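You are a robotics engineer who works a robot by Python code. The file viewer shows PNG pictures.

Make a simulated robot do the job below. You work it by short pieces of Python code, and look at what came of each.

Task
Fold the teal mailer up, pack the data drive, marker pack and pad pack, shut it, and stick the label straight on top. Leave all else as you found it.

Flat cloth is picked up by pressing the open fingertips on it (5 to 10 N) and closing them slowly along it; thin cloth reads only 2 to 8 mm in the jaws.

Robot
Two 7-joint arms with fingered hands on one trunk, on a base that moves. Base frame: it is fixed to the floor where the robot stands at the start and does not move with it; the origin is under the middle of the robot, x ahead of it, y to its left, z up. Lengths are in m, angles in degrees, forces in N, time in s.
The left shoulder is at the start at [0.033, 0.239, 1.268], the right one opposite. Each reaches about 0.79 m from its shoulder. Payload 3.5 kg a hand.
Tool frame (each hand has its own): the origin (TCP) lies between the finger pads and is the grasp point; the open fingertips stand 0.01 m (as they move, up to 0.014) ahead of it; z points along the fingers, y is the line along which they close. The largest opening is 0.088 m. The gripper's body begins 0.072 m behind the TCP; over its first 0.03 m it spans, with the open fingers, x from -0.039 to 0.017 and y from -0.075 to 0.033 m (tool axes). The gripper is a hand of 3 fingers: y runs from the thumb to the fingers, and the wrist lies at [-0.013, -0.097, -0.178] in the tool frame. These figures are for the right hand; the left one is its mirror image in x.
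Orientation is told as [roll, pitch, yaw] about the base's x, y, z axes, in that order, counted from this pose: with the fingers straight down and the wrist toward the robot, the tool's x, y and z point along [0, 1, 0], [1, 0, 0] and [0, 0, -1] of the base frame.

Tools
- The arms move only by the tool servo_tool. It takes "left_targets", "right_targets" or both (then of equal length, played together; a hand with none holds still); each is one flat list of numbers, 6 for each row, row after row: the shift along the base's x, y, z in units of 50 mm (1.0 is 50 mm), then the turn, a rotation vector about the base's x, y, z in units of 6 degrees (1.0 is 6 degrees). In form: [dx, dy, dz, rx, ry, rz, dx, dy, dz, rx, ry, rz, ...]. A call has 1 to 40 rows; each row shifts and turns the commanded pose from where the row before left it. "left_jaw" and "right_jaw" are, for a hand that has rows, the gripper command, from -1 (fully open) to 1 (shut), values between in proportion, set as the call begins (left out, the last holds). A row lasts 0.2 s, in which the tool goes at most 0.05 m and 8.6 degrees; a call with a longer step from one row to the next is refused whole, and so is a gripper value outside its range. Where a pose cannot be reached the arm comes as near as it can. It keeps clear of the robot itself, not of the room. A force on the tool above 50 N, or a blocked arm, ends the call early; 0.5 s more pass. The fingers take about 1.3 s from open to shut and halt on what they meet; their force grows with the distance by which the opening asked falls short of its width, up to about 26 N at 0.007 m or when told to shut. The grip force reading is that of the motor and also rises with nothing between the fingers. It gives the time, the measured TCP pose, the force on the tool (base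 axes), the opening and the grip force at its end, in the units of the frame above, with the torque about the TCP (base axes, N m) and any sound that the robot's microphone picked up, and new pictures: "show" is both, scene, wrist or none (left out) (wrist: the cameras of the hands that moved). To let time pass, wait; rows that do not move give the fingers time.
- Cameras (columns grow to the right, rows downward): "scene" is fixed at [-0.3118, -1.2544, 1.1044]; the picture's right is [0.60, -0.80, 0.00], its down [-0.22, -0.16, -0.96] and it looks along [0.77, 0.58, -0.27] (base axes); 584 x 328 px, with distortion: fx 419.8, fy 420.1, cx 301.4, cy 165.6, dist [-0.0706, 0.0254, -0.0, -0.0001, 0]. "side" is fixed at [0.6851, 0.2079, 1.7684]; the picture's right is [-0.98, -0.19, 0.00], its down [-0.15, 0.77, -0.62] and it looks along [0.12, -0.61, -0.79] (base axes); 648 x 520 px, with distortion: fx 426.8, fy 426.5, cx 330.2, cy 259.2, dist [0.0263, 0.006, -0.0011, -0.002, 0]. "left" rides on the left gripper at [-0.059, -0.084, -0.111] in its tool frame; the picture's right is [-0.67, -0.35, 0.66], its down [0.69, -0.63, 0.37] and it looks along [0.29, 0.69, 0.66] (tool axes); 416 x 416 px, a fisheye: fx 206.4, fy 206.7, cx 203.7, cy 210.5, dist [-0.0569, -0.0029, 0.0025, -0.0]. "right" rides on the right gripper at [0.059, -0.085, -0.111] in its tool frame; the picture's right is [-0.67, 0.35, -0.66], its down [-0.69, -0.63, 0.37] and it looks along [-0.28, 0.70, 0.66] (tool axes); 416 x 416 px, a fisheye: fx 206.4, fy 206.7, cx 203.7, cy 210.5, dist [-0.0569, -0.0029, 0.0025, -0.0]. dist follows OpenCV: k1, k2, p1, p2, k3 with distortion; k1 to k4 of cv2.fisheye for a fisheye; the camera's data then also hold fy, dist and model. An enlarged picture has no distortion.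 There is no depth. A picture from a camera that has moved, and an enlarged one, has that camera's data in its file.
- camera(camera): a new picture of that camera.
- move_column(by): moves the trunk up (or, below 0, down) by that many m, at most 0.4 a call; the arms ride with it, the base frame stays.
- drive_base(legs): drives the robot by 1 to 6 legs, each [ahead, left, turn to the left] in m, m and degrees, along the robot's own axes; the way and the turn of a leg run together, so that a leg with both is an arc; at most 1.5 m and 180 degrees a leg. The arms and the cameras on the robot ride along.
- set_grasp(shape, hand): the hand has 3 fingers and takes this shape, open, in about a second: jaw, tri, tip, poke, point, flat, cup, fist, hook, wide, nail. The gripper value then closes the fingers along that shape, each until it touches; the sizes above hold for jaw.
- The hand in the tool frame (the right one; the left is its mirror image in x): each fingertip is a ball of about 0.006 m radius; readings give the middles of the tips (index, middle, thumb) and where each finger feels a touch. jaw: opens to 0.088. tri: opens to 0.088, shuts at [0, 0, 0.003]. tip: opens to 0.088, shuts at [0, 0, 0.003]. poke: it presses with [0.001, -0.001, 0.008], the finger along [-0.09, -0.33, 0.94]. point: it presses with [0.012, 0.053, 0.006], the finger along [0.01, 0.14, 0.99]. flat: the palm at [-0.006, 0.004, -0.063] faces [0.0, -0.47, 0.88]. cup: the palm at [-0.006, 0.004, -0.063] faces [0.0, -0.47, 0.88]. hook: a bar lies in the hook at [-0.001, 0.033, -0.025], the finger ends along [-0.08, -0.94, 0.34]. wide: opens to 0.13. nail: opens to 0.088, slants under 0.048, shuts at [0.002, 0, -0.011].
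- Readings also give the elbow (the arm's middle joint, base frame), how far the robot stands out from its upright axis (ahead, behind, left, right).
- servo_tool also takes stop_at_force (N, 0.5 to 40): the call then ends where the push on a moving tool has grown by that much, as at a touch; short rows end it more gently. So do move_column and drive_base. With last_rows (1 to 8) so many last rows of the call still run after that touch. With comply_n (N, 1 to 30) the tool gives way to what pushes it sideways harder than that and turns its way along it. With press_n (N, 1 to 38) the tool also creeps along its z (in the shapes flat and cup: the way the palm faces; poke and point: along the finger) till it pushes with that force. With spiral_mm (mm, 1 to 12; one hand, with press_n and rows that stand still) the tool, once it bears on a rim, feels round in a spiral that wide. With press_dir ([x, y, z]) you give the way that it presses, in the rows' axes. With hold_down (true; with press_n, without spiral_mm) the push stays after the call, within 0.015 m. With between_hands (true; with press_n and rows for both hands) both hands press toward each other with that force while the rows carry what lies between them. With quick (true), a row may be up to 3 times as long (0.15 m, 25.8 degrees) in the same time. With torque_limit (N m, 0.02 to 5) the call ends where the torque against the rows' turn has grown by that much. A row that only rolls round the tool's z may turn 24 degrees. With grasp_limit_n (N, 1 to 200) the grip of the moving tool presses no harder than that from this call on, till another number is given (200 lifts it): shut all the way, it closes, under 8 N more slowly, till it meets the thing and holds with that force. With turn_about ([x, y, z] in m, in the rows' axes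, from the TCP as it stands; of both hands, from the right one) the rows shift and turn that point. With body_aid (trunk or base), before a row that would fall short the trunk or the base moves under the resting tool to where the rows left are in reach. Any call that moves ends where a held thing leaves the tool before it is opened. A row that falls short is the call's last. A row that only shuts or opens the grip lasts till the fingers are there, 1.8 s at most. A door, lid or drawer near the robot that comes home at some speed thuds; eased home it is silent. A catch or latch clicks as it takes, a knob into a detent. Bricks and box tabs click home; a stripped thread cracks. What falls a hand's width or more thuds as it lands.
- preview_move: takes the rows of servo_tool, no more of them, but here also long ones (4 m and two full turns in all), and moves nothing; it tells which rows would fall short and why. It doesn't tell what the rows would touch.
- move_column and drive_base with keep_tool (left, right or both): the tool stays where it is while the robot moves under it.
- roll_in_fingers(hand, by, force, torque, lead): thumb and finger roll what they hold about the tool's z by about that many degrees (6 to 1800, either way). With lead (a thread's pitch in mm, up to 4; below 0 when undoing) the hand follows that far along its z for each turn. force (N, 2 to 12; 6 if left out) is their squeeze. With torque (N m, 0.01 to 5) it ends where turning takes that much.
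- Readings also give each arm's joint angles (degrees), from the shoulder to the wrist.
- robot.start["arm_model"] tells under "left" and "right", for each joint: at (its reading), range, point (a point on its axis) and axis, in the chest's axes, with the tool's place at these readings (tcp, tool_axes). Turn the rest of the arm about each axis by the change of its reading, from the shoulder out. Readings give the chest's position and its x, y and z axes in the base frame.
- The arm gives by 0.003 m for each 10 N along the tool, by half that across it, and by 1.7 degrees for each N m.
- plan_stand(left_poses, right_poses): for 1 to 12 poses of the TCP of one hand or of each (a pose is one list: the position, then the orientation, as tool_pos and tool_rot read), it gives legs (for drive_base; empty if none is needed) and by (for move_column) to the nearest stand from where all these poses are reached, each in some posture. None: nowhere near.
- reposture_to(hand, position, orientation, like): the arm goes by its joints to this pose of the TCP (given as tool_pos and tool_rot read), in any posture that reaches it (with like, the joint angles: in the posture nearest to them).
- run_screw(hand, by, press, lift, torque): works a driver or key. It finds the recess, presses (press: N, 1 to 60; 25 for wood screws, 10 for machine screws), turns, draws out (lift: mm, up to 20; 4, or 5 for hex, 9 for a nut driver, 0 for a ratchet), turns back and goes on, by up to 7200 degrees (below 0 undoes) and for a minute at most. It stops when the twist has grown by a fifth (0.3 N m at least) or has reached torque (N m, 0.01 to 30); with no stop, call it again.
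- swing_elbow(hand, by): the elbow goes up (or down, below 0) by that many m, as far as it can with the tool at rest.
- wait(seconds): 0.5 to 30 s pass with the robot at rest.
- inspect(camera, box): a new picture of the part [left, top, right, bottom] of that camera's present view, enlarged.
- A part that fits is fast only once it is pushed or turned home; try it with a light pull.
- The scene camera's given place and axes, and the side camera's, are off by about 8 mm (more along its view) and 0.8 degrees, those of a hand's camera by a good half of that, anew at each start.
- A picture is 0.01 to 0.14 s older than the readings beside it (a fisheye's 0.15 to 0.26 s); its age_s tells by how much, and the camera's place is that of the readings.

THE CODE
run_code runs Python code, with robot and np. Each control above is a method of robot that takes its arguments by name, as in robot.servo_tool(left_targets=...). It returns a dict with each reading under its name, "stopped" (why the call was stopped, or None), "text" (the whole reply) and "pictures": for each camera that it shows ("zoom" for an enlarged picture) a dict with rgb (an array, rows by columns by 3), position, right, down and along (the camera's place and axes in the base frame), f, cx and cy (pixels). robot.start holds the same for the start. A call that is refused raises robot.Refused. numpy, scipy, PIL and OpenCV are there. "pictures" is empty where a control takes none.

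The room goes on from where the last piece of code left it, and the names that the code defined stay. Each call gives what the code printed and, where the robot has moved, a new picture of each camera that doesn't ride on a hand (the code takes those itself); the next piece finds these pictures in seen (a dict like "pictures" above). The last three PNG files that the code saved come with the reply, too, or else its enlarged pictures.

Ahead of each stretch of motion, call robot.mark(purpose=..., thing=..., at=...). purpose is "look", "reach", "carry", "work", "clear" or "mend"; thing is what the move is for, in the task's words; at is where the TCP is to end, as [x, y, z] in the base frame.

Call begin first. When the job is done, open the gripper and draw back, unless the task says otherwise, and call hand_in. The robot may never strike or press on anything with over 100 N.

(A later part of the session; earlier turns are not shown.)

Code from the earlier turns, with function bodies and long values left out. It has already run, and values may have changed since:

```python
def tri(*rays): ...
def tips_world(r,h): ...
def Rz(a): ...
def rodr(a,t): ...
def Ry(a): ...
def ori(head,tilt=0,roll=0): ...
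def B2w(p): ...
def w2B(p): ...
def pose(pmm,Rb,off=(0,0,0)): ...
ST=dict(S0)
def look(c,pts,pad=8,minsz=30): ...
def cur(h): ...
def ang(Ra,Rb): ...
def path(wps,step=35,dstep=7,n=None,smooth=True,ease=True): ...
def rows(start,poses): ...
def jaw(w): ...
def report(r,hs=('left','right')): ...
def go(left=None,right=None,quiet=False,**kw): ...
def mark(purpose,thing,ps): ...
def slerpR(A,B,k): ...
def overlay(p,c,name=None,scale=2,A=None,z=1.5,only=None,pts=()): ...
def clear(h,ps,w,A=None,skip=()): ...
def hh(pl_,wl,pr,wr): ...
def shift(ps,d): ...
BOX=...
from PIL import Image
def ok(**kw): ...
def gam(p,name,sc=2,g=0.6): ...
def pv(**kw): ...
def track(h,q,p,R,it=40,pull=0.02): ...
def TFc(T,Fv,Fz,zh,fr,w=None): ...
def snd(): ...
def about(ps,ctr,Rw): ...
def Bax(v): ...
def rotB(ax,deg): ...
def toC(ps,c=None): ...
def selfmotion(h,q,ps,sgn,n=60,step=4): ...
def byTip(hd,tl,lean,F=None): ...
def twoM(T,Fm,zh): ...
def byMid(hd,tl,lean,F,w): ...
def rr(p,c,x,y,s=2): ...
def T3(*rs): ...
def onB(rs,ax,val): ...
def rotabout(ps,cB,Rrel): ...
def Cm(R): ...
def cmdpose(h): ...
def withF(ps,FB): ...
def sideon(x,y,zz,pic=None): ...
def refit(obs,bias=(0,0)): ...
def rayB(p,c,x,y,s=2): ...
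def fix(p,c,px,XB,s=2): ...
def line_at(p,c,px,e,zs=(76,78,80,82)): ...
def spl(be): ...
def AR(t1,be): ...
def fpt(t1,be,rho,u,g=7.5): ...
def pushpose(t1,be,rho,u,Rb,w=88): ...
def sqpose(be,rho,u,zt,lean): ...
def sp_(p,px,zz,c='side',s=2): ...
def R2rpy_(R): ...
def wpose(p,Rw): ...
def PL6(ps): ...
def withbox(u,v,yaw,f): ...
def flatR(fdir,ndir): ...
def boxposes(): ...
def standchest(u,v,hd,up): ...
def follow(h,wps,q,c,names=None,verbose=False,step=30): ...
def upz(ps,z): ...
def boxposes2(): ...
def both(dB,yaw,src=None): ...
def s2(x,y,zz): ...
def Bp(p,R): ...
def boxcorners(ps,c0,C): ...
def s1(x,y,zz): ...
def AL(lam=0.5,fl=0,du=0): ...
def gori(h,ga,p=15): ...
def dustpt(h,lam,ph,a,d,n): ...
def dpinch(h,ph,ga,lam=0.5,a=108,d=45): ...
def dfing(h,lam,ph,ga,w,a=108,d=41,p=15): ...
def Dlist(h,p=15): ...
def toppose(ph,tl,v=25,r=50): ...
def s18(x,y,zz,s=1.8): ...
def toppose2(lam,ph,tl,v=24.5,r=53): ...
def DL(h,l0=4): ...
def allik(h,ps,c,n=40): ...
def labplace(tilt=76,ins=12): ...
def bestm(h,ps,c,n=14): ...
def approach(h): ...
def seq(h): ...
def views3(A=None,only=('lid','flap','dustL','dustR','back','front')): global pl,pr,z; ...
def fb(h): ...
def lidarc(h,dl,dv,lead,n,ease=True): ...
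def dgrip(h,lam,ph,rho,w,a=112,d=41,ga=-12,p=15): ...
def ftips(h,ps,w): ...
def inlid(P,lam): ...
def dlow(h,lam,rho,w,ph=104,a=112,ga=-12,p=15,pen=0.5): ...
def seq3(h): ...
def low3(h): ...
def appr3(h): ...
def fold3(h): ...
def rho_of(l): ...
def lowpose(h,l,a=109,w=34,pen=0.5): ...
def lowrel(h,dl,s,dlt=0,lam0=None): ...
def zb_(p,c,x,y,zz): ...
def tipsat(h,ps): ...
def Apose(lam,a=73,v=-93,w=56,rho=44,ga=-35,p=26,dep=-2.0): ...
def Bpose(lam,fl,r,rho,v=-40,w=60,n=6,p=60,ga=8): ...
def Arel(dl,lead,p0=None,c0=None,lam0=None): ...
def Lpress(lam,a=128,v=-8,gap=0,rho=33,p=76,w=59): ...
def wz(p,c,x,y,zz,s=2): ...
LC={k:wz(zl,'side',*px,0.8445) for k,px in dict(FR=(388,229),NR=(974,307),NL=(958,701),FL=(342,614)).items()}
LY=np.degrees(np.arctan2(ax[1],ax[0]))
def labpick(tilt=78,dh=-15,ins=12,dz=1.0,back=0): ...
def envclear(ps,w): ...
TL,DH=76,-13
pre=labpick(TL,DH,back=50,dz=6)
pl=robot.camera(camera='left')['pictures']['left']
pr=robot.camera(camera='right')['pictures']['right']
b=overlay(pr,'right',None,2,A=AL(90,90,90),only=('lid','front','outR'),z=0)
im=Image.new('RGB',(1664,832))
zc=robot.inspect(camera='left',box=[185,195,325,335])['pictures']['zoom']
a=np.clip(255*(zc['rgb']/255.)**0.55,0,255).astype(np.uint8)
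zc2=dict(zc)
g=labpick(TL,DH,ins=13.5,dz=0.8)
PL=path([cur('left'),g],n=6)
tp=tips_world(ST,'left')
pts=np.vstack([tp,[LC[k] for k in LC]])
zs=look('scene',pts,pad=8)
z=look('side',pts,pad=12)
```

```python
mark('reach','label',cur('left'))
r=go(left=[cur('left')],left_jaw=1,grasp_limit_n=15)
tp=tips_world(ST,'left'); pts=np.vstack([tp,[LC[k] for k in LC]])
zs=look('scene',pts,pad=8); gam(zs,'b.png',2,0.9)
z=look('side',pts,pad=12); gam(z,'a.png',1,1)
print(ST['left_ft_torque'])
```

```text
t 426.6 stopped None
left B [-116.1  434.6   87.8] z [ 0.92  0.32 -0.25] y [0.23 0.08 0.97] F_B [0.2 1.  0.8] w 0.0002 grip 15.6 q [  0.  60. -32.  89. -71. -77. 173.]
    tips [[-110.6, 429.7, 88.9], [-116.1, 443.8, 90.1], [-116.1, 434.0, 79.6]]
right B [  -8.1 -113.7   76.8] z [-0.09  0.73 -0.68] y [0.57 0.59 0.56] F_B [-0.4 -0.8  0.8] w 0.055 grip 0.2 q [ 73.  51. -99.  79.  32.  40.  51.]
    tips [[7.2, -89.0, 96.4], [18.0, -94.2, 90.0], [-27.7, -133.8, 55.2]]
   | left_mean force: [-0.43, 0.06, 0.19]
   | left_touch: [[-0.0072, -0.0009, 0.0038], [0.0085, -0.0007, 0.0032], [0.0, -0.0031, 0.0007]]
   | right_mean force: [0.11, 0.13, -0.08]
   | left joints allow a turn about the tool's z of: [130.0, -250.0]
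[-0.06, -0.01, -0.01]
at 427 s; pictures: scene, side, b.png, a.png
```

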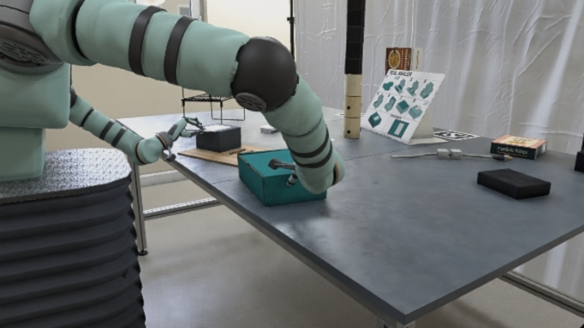

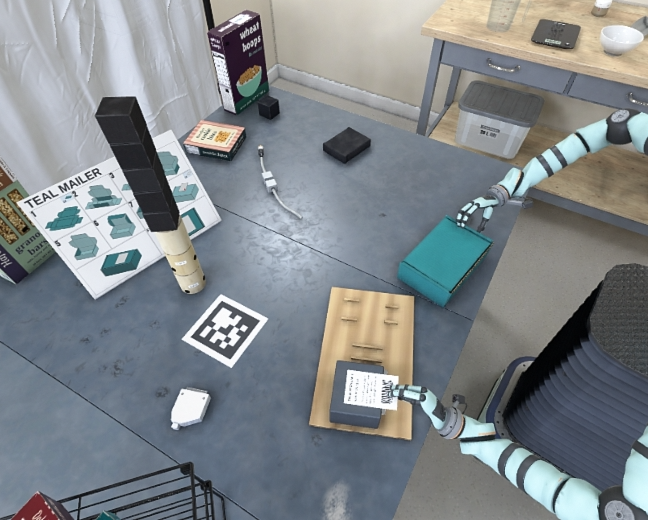

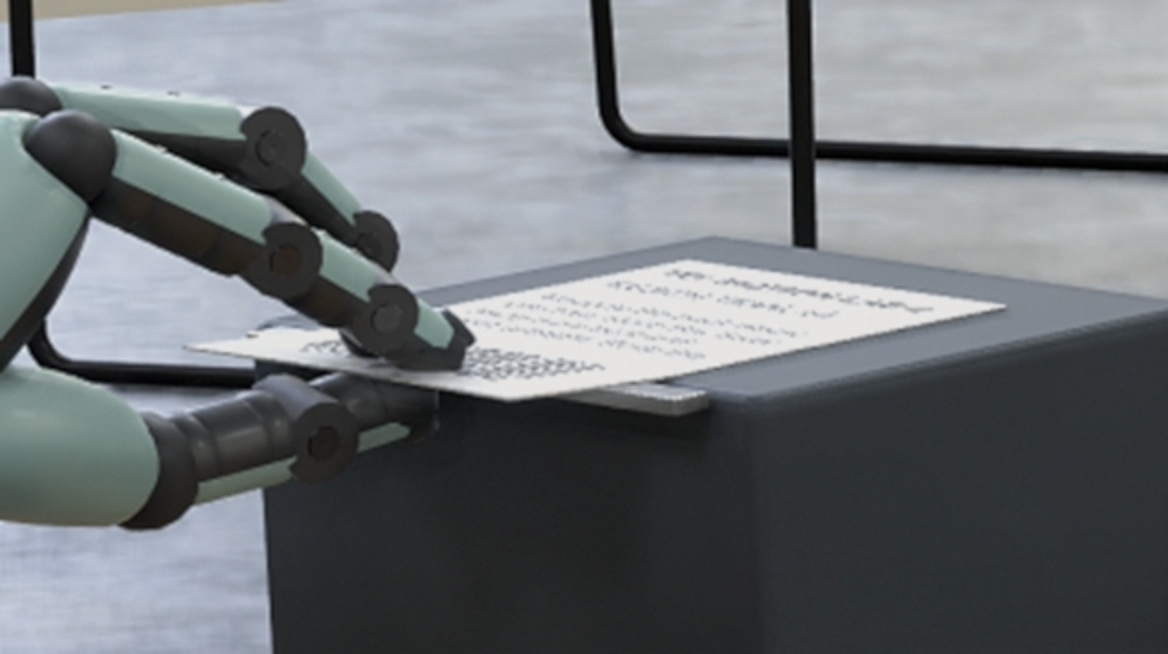

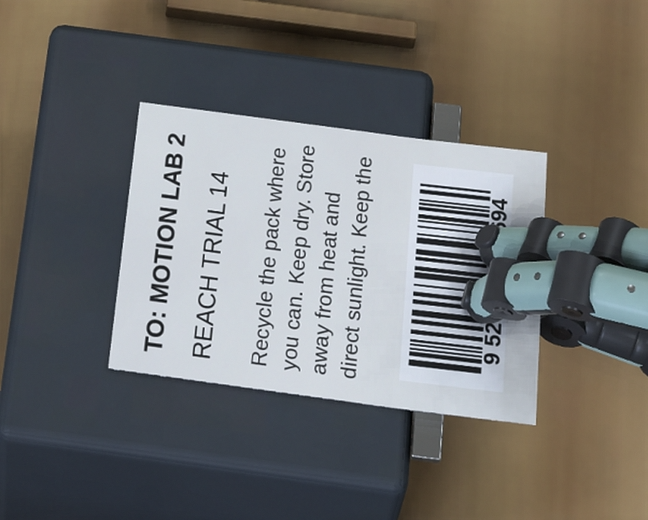

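```python
p0=cur('left'); e=Rz(LY)@np.array([1.,0,0])
def arc(hh_): return (p0[0]+e*(103-np.sqrt(103**2-hh_**2))/1000+[0,0,hh_/1000],p0[1])
PL=[arc(x) for x in(3,7,12,17,22,27,32,36)]
mark('carry','label',PL[-1])
if ok(left=PL): r=go(left=PL,stop_at_force=8)
print(snd())
tp=tips_world(ST,'left'); pts=np.vstack([tp,[LC[k] for k in LC]])
zs=look('scene',pts,pad=8); gam(zs,'b.png',2,0.9)
z=look('side',pts,pad=12); gam(z,'a.png',1,1)
```

```text
t 428.7 stopped None
left B [-111.4  437.3  124.4] z [ 0.92  0.32 -0.25] y [0.24 0.08 0.97] F_B [ 0.9 -0.  -0.6] w 0.0002 grip 14.8 q [ -2.  65. -28.  96. -68. -75. 168.]
    tips [[-107.1, 434.1, 124.1], [-111.4, 446.5, 126.7], [-111.6, 436.9, 117.8]]
right B [  -8.2 -113.7   76.9] z [-0.09  0.73 -0.68] y [0.57 0.59 0.56] F_B [-0.6 -0.2 -0.1] w 0.055 grip 0.0 q [ 73.  51. -99.  79.  32.  40.  51.]
    tips [[7.1, -89.0, 96.5], [17.8, -94.2, 90.1], [-27.8, -133.7, 55.3]]
   | left_touch: [[-0.0038, -0.0013, 0.0026], [0.0088, -0.0006, 0.0019], [0.0002, -0.0026, 0.0022]]
   | left joints allow a turn about the tool's z of: [190.0, -250.0]
[]
at 429 s; pictures: scene, side, b.png, a.png
```

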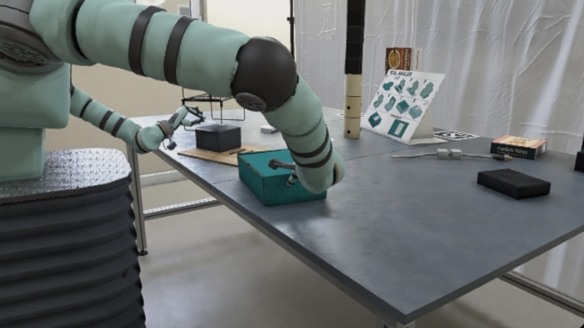

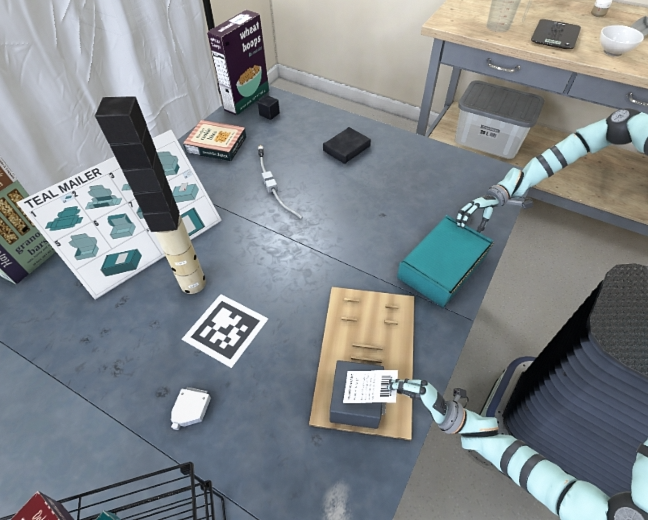

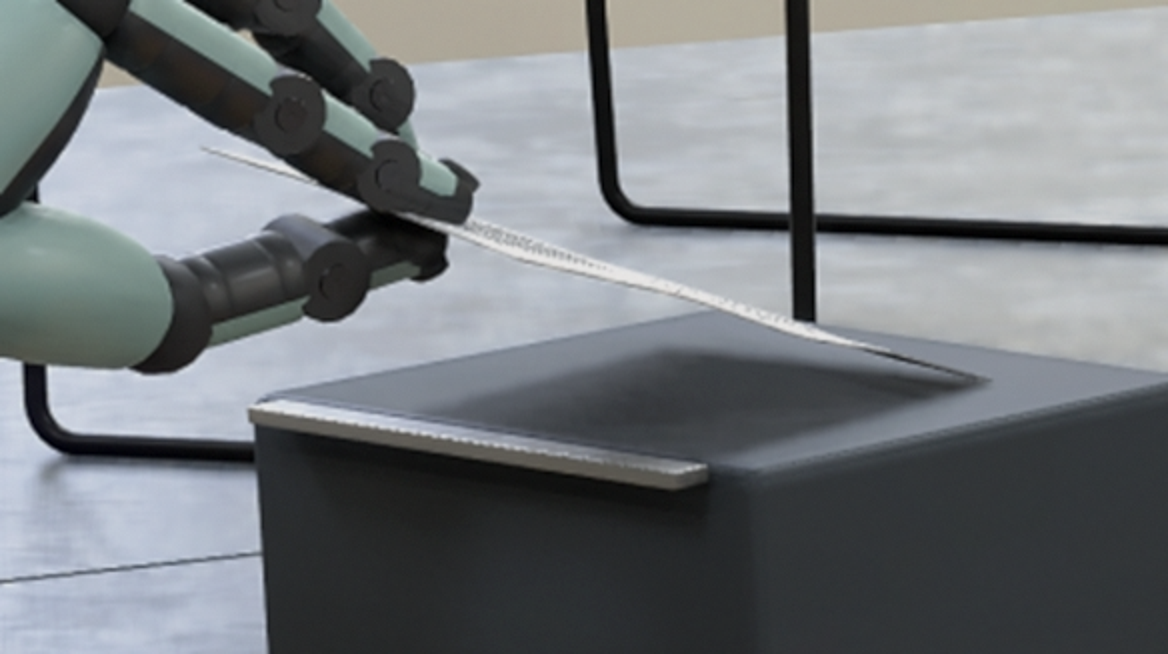

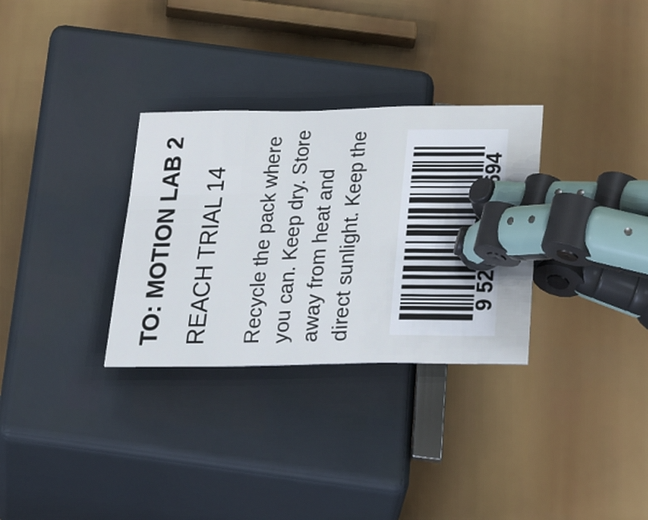

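```python
P_,R_=cur('left'); Q={}
for k,a_,b_ in(('NL',(528,364),(201,147)),('NR',(543,105),(527,263)),('FR',(140,112),(982,379))):
    X,e_=tri(rr(z,'side',*a_,1),rr(zs,'scene',*b_)); Q[k]=X; print(k,X.round(4),round(e_*1000,1),'tool',((X-P_)@R_*1000).round(1))
wv=Q['NL']-Q['NR']; print('width',np.linalg.norm(wv),'roll',np.degrees(np.arcsin(wv[2]/np.linalg.norm(wv))),'yaw of edge',np.degrees(np.arctan2(wv[1],wv[0]))-90)
lv=Q['FR']-Q['NR']; print('len',np.linalg.norm(lv),'slope',np.degrees(np.arcsin(lv[2]/np.linalg.norm(lv))))
```

```text
NL [ 0.6076 -0.1167  0.891 ] 0.1 tool [ 38.4   2.6 -16.1]
NR [ 0.6092 -0.1933  0.8795] 0.5 tool [-36.6  -4.3   1.8]
FR [ 0.7172 -0.1846  0.8452] 1.1 tool [ -8.5 -11.8 111.6]
width 0.07748266943773262 roll 8.54124787340837 yaw of edge 1.2253228324190673
len 0.11359027147282912 slope -17.540730053558928
at 429 s; pictures: none, as the robot has not moved
```

```python
p0=cur('left'); e=Rz(LY)@np.array([1.,0,0])
Rt=Rz(BOX['yaw']-LY)@rodr(e,np.radians(-7.5))@p0[1]
hov=(B2w(np.array([-44.,0,140])),Rt)
Lw=[p0,(p0[0]+[-0.006,-0.012,0.030],slerpR(p0[1],Rt,0.08)),Bp((-85,250,168),slerpR(p0[1],Rt,0.45)),Bp((-50,60,155),slerpR(p0[1],Rt,0.92)),hov]
PL=path(Lw,step=32,dstep=6); print(len(PL))
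print([min(v if not isinstance(v,tuple) else v[0] for v in envclear(p,0).values()) for p in PL])
print([list(clear('left',p,0,skip=('base',)).items())[0][1][0] for p in PL],hh(hov,0,cur('right'),55))
low=(B2w(np.array([-44.,0,102])),Rt)
print(pv(left=PL+[low]),clear('left',low,0,skip=('base',)))
mark('carry','label',hov)
if ok(left=PL): r=go(left=PL)
def labviews():
    global z,zs,pr
    pts=np.array([B2w(np.array(p,float)) for p in [(-85,-115,70),(-85,115,70),(85,-115,70),(85,115,70),(-50,0,160)]])
    z=look('side',pts,pad=3); gam(z,'a.png',2,0.9)
    zs=look('scene',pts,pad=3); gam(zs,'b.png',2,0.8)
    pr=robot.camera(camera='right')['pictures']['right']; gam(pr,'c.png',2,0.8)
labviews()
```

```text
19
[52, 62, 67, 73, 81, 90, 93, 95, 96, 96, 93, 90, 86, 82, 78, 75, 72, 68, 64]
[65, 75, 79, 83, 87, 90, 93, 95, 96, 96, 93, 79, 67, 62, 60, 57, 52, 46, 40] 97
every row is in reach {'front': (4, 8), 'lid': (7, 8), 'flap': (7, 8)}
t 433.8 stopped None
left B [-43.1   0.9 140.6] z [ 0.95 -0.24 -0.21] y [0.24 0.07 0.97] F_B [-0.2  0.3  0.1] w 0.0002 grip 15.0 q [ 27.  30. -56. 102. -75. -64. 139.]
    tips [[-41.1, -4.1, 141.0], [-38.3, 8.9, 141.8], [-43.5, -0.2, 134.1]]
right B [  -7.5 -113.3   75.7] z [-0.09  0.73 -0.67] y [0.57 0.59 0.56] F_B [-0.3 -0.1  0.1] w 0.055 grip 0.0 q [ 73.  51. -99.  79.  32.  40.  51.]
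    tips [[7.8, -88.6, 95.3], [18.6, -93.8, 89.0], [-27.0, -133.2, 54.1]]
   | left_touch: [[-0.0042, -0.0017, 0.003], [0.0102, -0.0013, 0.0019], [0.0002, -0.0023, 0.0019]]
   | left joints allow a turn about the tool's z of: [190.0, -80.0]
at 434 s; pictures: scene, side, a.png, b.png, c.png
```

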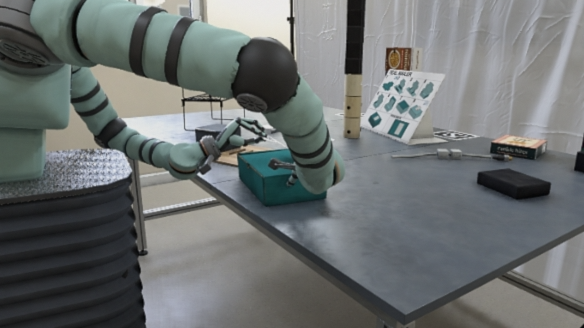

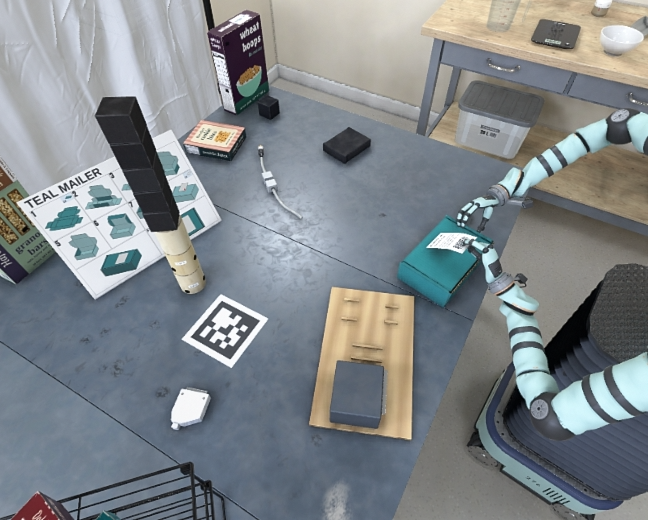

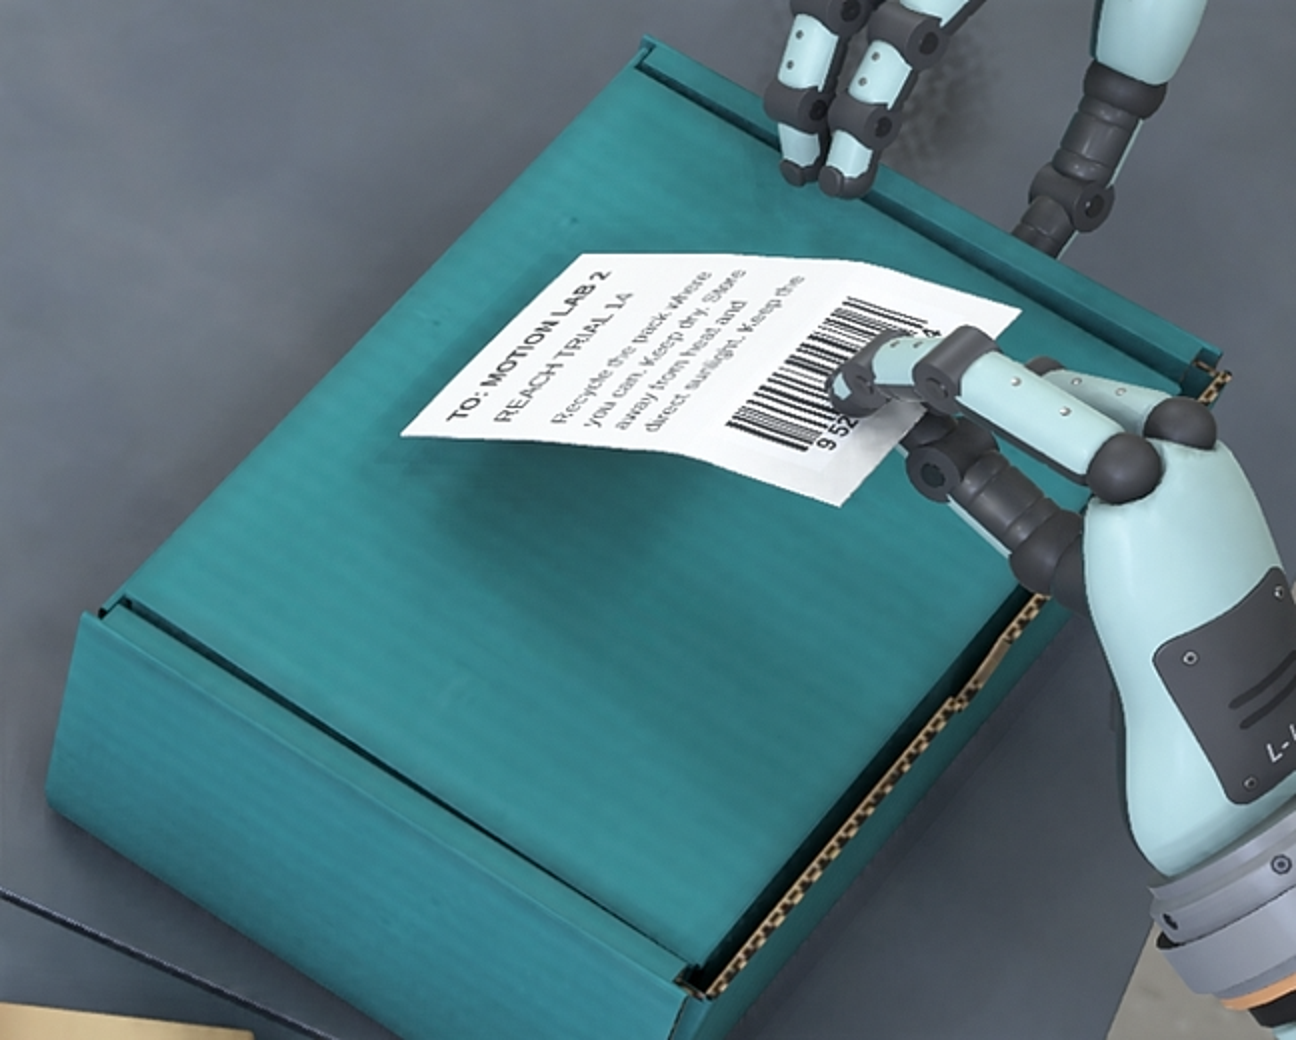

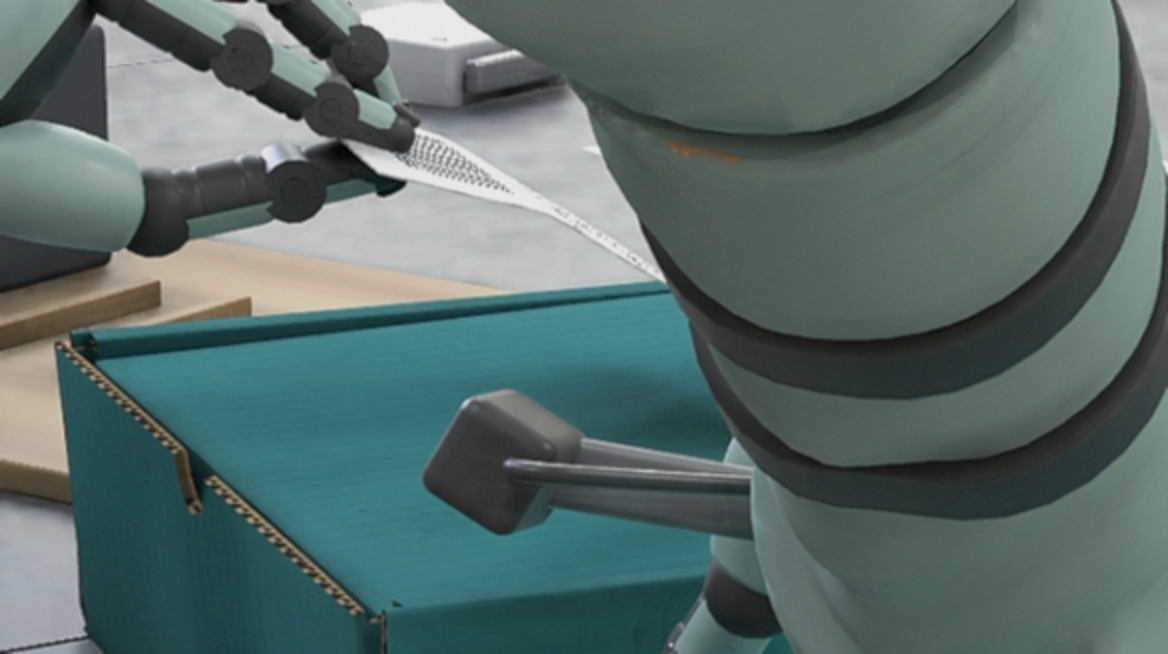

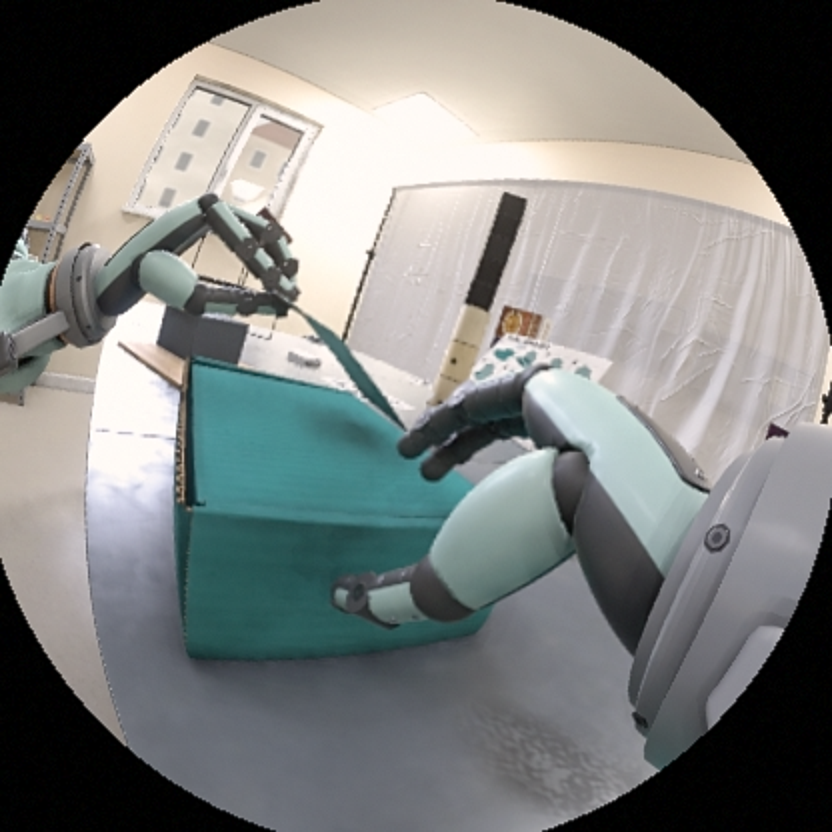

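```python
zr=robot.inspect(camera='right',box=[125,130,225,230])['pictures']['zoom']; gam(zr,'a.png',2,0.6)
pl=robot.camera(camera='left')['pictures']['left']; gam(pl,'b.png',2,0.6)
for nm,px,zz in(('BL',(128,598),74),('BR',(641,68),74),('FR',(1182,384),70.5),('FL',(700,967),70.5),('baseBL',(48,803),2),('ridgeL back',(86,612),75),('ridgeL front',(672,983),75),('ridgeR back',(648,35),75),('ridgeR front',(1222,353),75)):
    print(nm,s18(*px,zz,2))
```

```text
BL [ 76.4 107.9  74. ]
BR [  72.8 -111.4   74. ]
FR [ -76.1 -107.9   70.5]
FL [-73.4 109.6  70.5]
baseBL [ 80.1 118.4   2. ]
ridgeL back [ 81.1 118.1  75. ]
ridgeL front [-71.7 120.4  75. ]
ridgeR back [  76.9 -121.3   75. ]
ridgeR front [ -79.6 -118.3   75. ]
at 434 s; pictures: a.png, b.png
```

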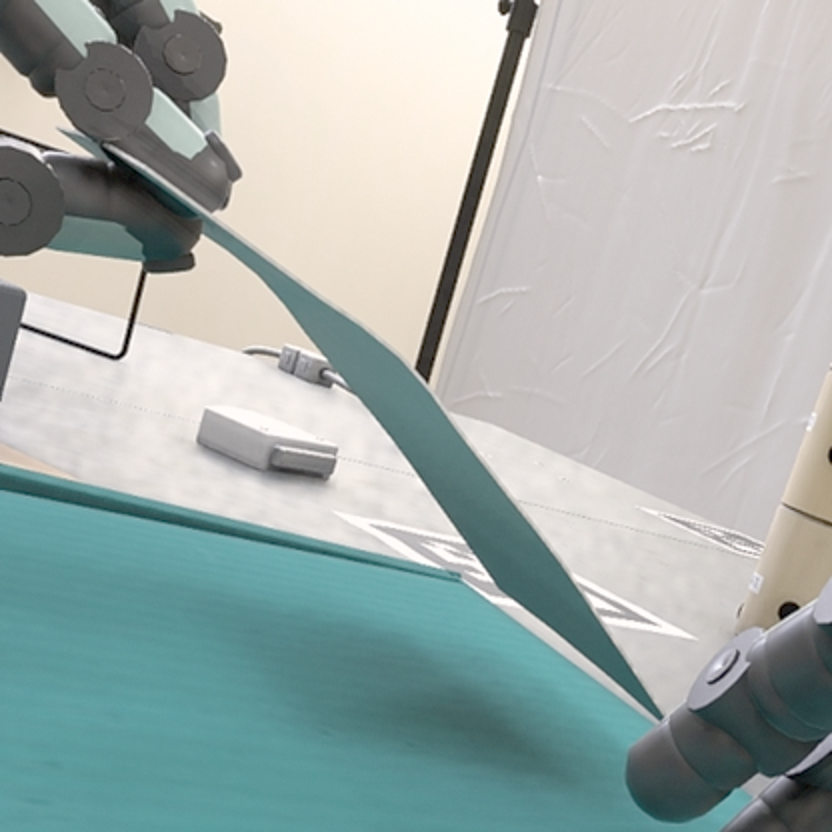

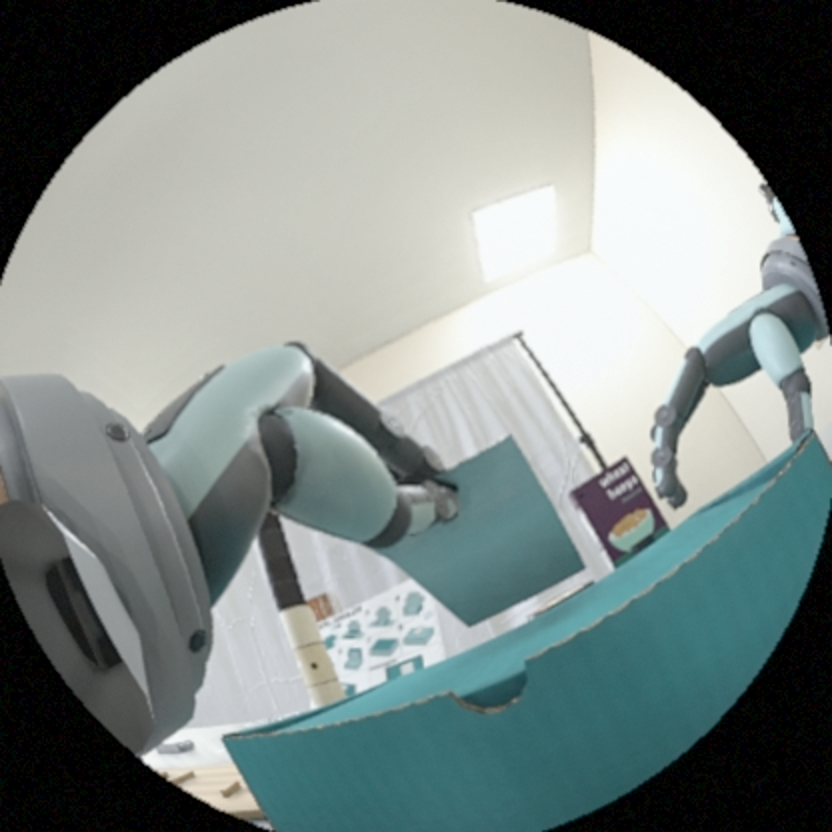

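```python
refit([((76.4,107.9),(75.2,108.7)),((72.8,-111.4),(75.2,-108.7)),((-76.1,-107.9),(-75.2,-108.7)),((-73.4,109.6),(-75.2,108.7))])
obs={'FR':[(z,'side',583,254),(zr,'right',664,722),(pl,'left',585,569)],'FL':[(z,'side',401,434),(zr,'right',499,587),(pl,'left',471,626)],
     'NL':[(z,'side',838,506),(zr,'right',57,128)],'NR':[(z,'side',1022,309),(zr,'right',100,143),(pl,'left',511,435),(zs,'scene',383,175)]}
Q={}
for k,o in obs.items():
    X,e_=tri(*[rr(*a) for a in o]); Xb=w2B(X); Q[k]=s18(o[0][2],o[0][3],Xb[2],2)
    print(k,Xb.round(1),round(e_*1000,1),'on side ray',Q[k],[w2B(tri(rr(*o[0]),rr(*a))[0]).round(1).tolist() for a in o[1:]])
for a,b in(('NR','NL'),('FR','FL'),('NR','FR'),('NL','FL')):
    d=Q[b]-Q[a]; print(a,b,np.linalg.norm(d).round(1),'yaw',np.degrees(np.arctan2(d[1],d[0])).round(2),'slope',np.degrees(np.arcsin(d[2]/np.linalg.norm(d))).round(1))
report(ST,('left',))
```

```text
shift [-0.1 -0.5] turn -0.88 res [[-0.4, 0.8], [-0.6, -1.1], [0.8, 0.1], [0.2, 0.2]]
FR [ 47.3 -34.1  88.1] 1.6 on side ray [ 48.2 -35.1  88.1] [[47.3, -34.7, 87.5], [47.8, -33.9, 89.0]]
FL [49.8 40.2 89.4] 1.8 on side ray [49.8 40.6 89.4] [[49.9, 39.7, 88.0], [49.7, 40.7, 90.7]]
NL [-48.7  39.9 142.7] 0.2 on side ray [-48.5  39.8 142.7] [[-48.7, 39.9, 142.7]]
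NR [-52.2 -35.1 142.1] 3.4 on side ray [-50.4 -36.3 142.1] [[-53.1, -34.5, 142.6], [-51.0, -34.1, 144.5], [-50.1, -37.8, 140.5]]
NR NL 76.1 yaw 88.57 slope 0.5
FR FL 75.7 yaw 88.79 slope 1.0
NR FR 112.4 yaw 0.7 slope -28.7
NL FL 111.8 yaw 0.47 slope -28.5
t 433.8 stopped None
left B [-43.1   0.7 140.6] z [ 0.95 -0.23 -0.21] y [0.24 0.08 0.97] F_B [-0.2  0.3  0.1] w 0.0002 grip 15.0 q [ 27.  30. -56. 102. -75. -64. 139.]
    tips [[-41.0, -4.3, 141.0], [-38.4, 8.8, 141.8], [-43.4, -0.4, 134.1]]
   | left_touch: [[-0.0042, -0.0017, 0.003], [0.0102, -0.0013, 0.0019], [0.0002, -0.0023, 0.0019]]
   | left joints allow a turn about the tool's z of: [190.0, -80.0]
at 434 s; pictures: none, as the robot has not moved
```

```python
p0=cur('left'); b0=w2B(p0[0])
def Lp(u,zz,pitch,dyaw=0.3,v=b0[1]-2.3):
    Rw=Rz(BOX['yaw'])@Ry(pitch)@Rz(dyaw)@Rz(-BOX['yaw'])@p0[1]; return (B2w(np.array([u,v,zz])),Rw)
Lw=[p0,Lp(-35.3,131,0),Lp(-34.8,125.5,0),Lp(-38,120,1),Lp(-41.2,114,3),Lp(-44,107,6),Lp(-45.6,101.5,8)]
PL=[Lp(-41,138.5,0,0.1,b0[1]-0.8),Lp(-37.5,134.5,0,0.2,b0[1]-1.8),Lp(-35.5,130.5,0),Lp(-34.8,127.5,0),Lp(-35,124.7,0),Lp(-37,121.5,0.5),Lp(-39.3,117.7,1.7),Lp(-41.5,113.5,3.3),Lp(-43.4,109,5),Lp(-44.8,104.8,6.7),Lp(-45.6,101.5,8)]
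print(clear('left',PL[-1],0,skip=('base',)),clear('left',PL[-1],10,skip=('base',)))
HD,TI=65,20
def Rp(u,v,zz,hd=None,ti=None): return pose((u,v,zz),ori(hd or HD,TI if ti is None else ti),(0,-7,2.5))
r0=cur('right'); rh=Rp(44,-6,100)
Rw=[shift(r0,(0,-9,36)),Bp((25,-70,122),slerpR(r0[1],rh[1],0.6)),rh]
PR=[shift(r0,(0,-6,16)),Rw[0]]+path(Rw,n=9)
print([list(clear('right',p,w,skip=('base',)).items())[0][1][0] for p,w in zip(PR,[42,28,14]+[0]*8)],[hh(a,0,b,0) for a,b in zip(PL,PR)])
print([ftips('right',p,0)[2].round().tolist() for p in PR])
R_=np.array(rows(r0,PR)).reshape(-1,6); print(np.linalg.norm(R_[:,:3],axis=1).max()*50,np.linalg.norm(R_[:,3:],axis=1).max()*6)
print(pv(left=PL),pv(right=PR+[Rp(44,0,78),Rp(0,0,78),Rp(-50,0,76)]))
print(hh(PL[-1],0,Rp(44,0,79),0),hh(PL[-1],0,Rp(20,0,79),0),ftips('right',Rp(44,0,79.5),0).round(1).tolist())
```

```text
{'front': (9, 8), 'lid': (12, 5), 'flap': (13, 6)} {'front': (8, 8), 'lid': (9, 5), 'flap': (11, 5)}
[9, 22, 26, 33, 36, 38, 38, 37, 33, 27, 21] [106, 102, 96, 90, 82, 75, 70, 66, 66, 68, 66]
[[-10.0, -121.0, 86.0], [-10.0, -124.0, 106.0], [-5.0, -119.0, 110.0], [1.0, -112.0, 113.0], [7.0, -103.0, 116.0], [14.0, -90.0, 117.0], [21.0, -76.0, 117.0], [28.0, -60.0, 115.0], [34.0, -42.0, 111.0], [39.0, -23.0, 106.0], [44.0, -6.0, 100.0]]
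20.2237484161567 4.633056327344665
every row is in reach every row is in reach
56 38 [[44.7, 13.2, 83.8], [57.7, 8.0, 82.6], [44.1, 0.1, 79.8]]
at 434 s; pictures: scene, side
```

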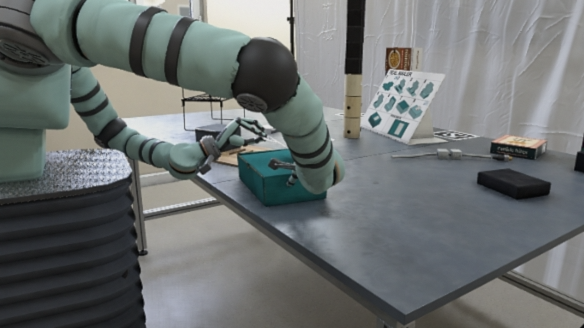

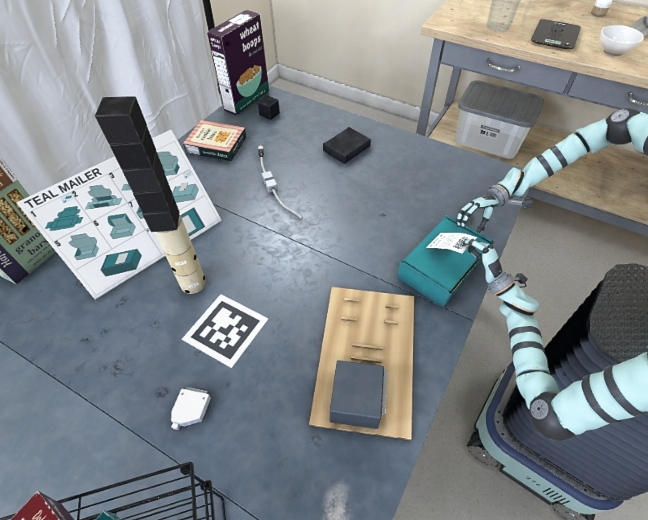

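```python
rh=Rp(36,-52,106)
Rw=[shift(r0,(0,-9,36)),Bp((14,-88,120),slerpR(r0[1],rh[1],0.55)),rh]
PR=[shift(r0,(0,-6,16)),Rw[0]]+path(Rw,n=9)
print([list(clear('right',p,w,skip=('base',)).items())[0][1][0] for p,w in zip(PR,[42,28,14]+[0]*8)])
mark('carry','label',PL[-1])
if ok(left=PL,right=PR): r=go(left=PL,right=PR,right_jaw=1)
print(w2B(PL[-1][0]).round(1),snd())
labviews()
pl=robot.camera(camera='left')['pictures']['left']
a=Image.open('c.png'); gam(pl,'d.png',2,0.7); b=Image.open('d.png'); im=Image.new('RGB',(1664,832)); im.paste(b,(0,0)); im.paste(a,(832,0))
gam(z,'a.png',2,0.9); gam(zs,'b.png',2,0.8); im.save('c.png')
```

```text
[9, 22, 25, 31, 33, 35, 37, 36, 33, 31, 28]
t 436.6 stopped None
left B [-46.1  -0.7 100.9] z [ 0.91 -0.22 -0.35] y [0.37 0.07 0.93] F_B [-0.9 -0.3 -0.2] w 0.0002 grip 14.7 q [ 26.  29. -57. 101. -69. -61. 135.]
    tips [[-43.7, -4.2, 100.1], [-41.3, 7.4, 101.5], [-47.3, -1.8, 94.5]]
right B [ 37.8 -46.7 112.5] z [ 0.15  0.31 -0.94] y [0.4  0.85 0.35] F_B [-0.3 -1.  -0.3] w 0.0 grip 18.1 q [  95.   42. -108.   84.   36.    3.   60.]
    tips [[33.7, -42.2, 110.3], [46.5, -47.6, 111.7], [37.7, -48.5, 109.2]]
   | left_touch: [[-0.0038, -0.0027, 0.0024], [0.0102, -0.0005, 0.0018], [0.0008, -0.002, 0.0019]]
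   | left joints allow a turn about the tool's z of: [200.0, -70.0]
   | right joints allow a turn about the tool's z of: [150.0, -80.0]
[-45.6  -1.6 101.5] []
at 437 s; pictures: scene, side, a.png, b.png, c.png
```

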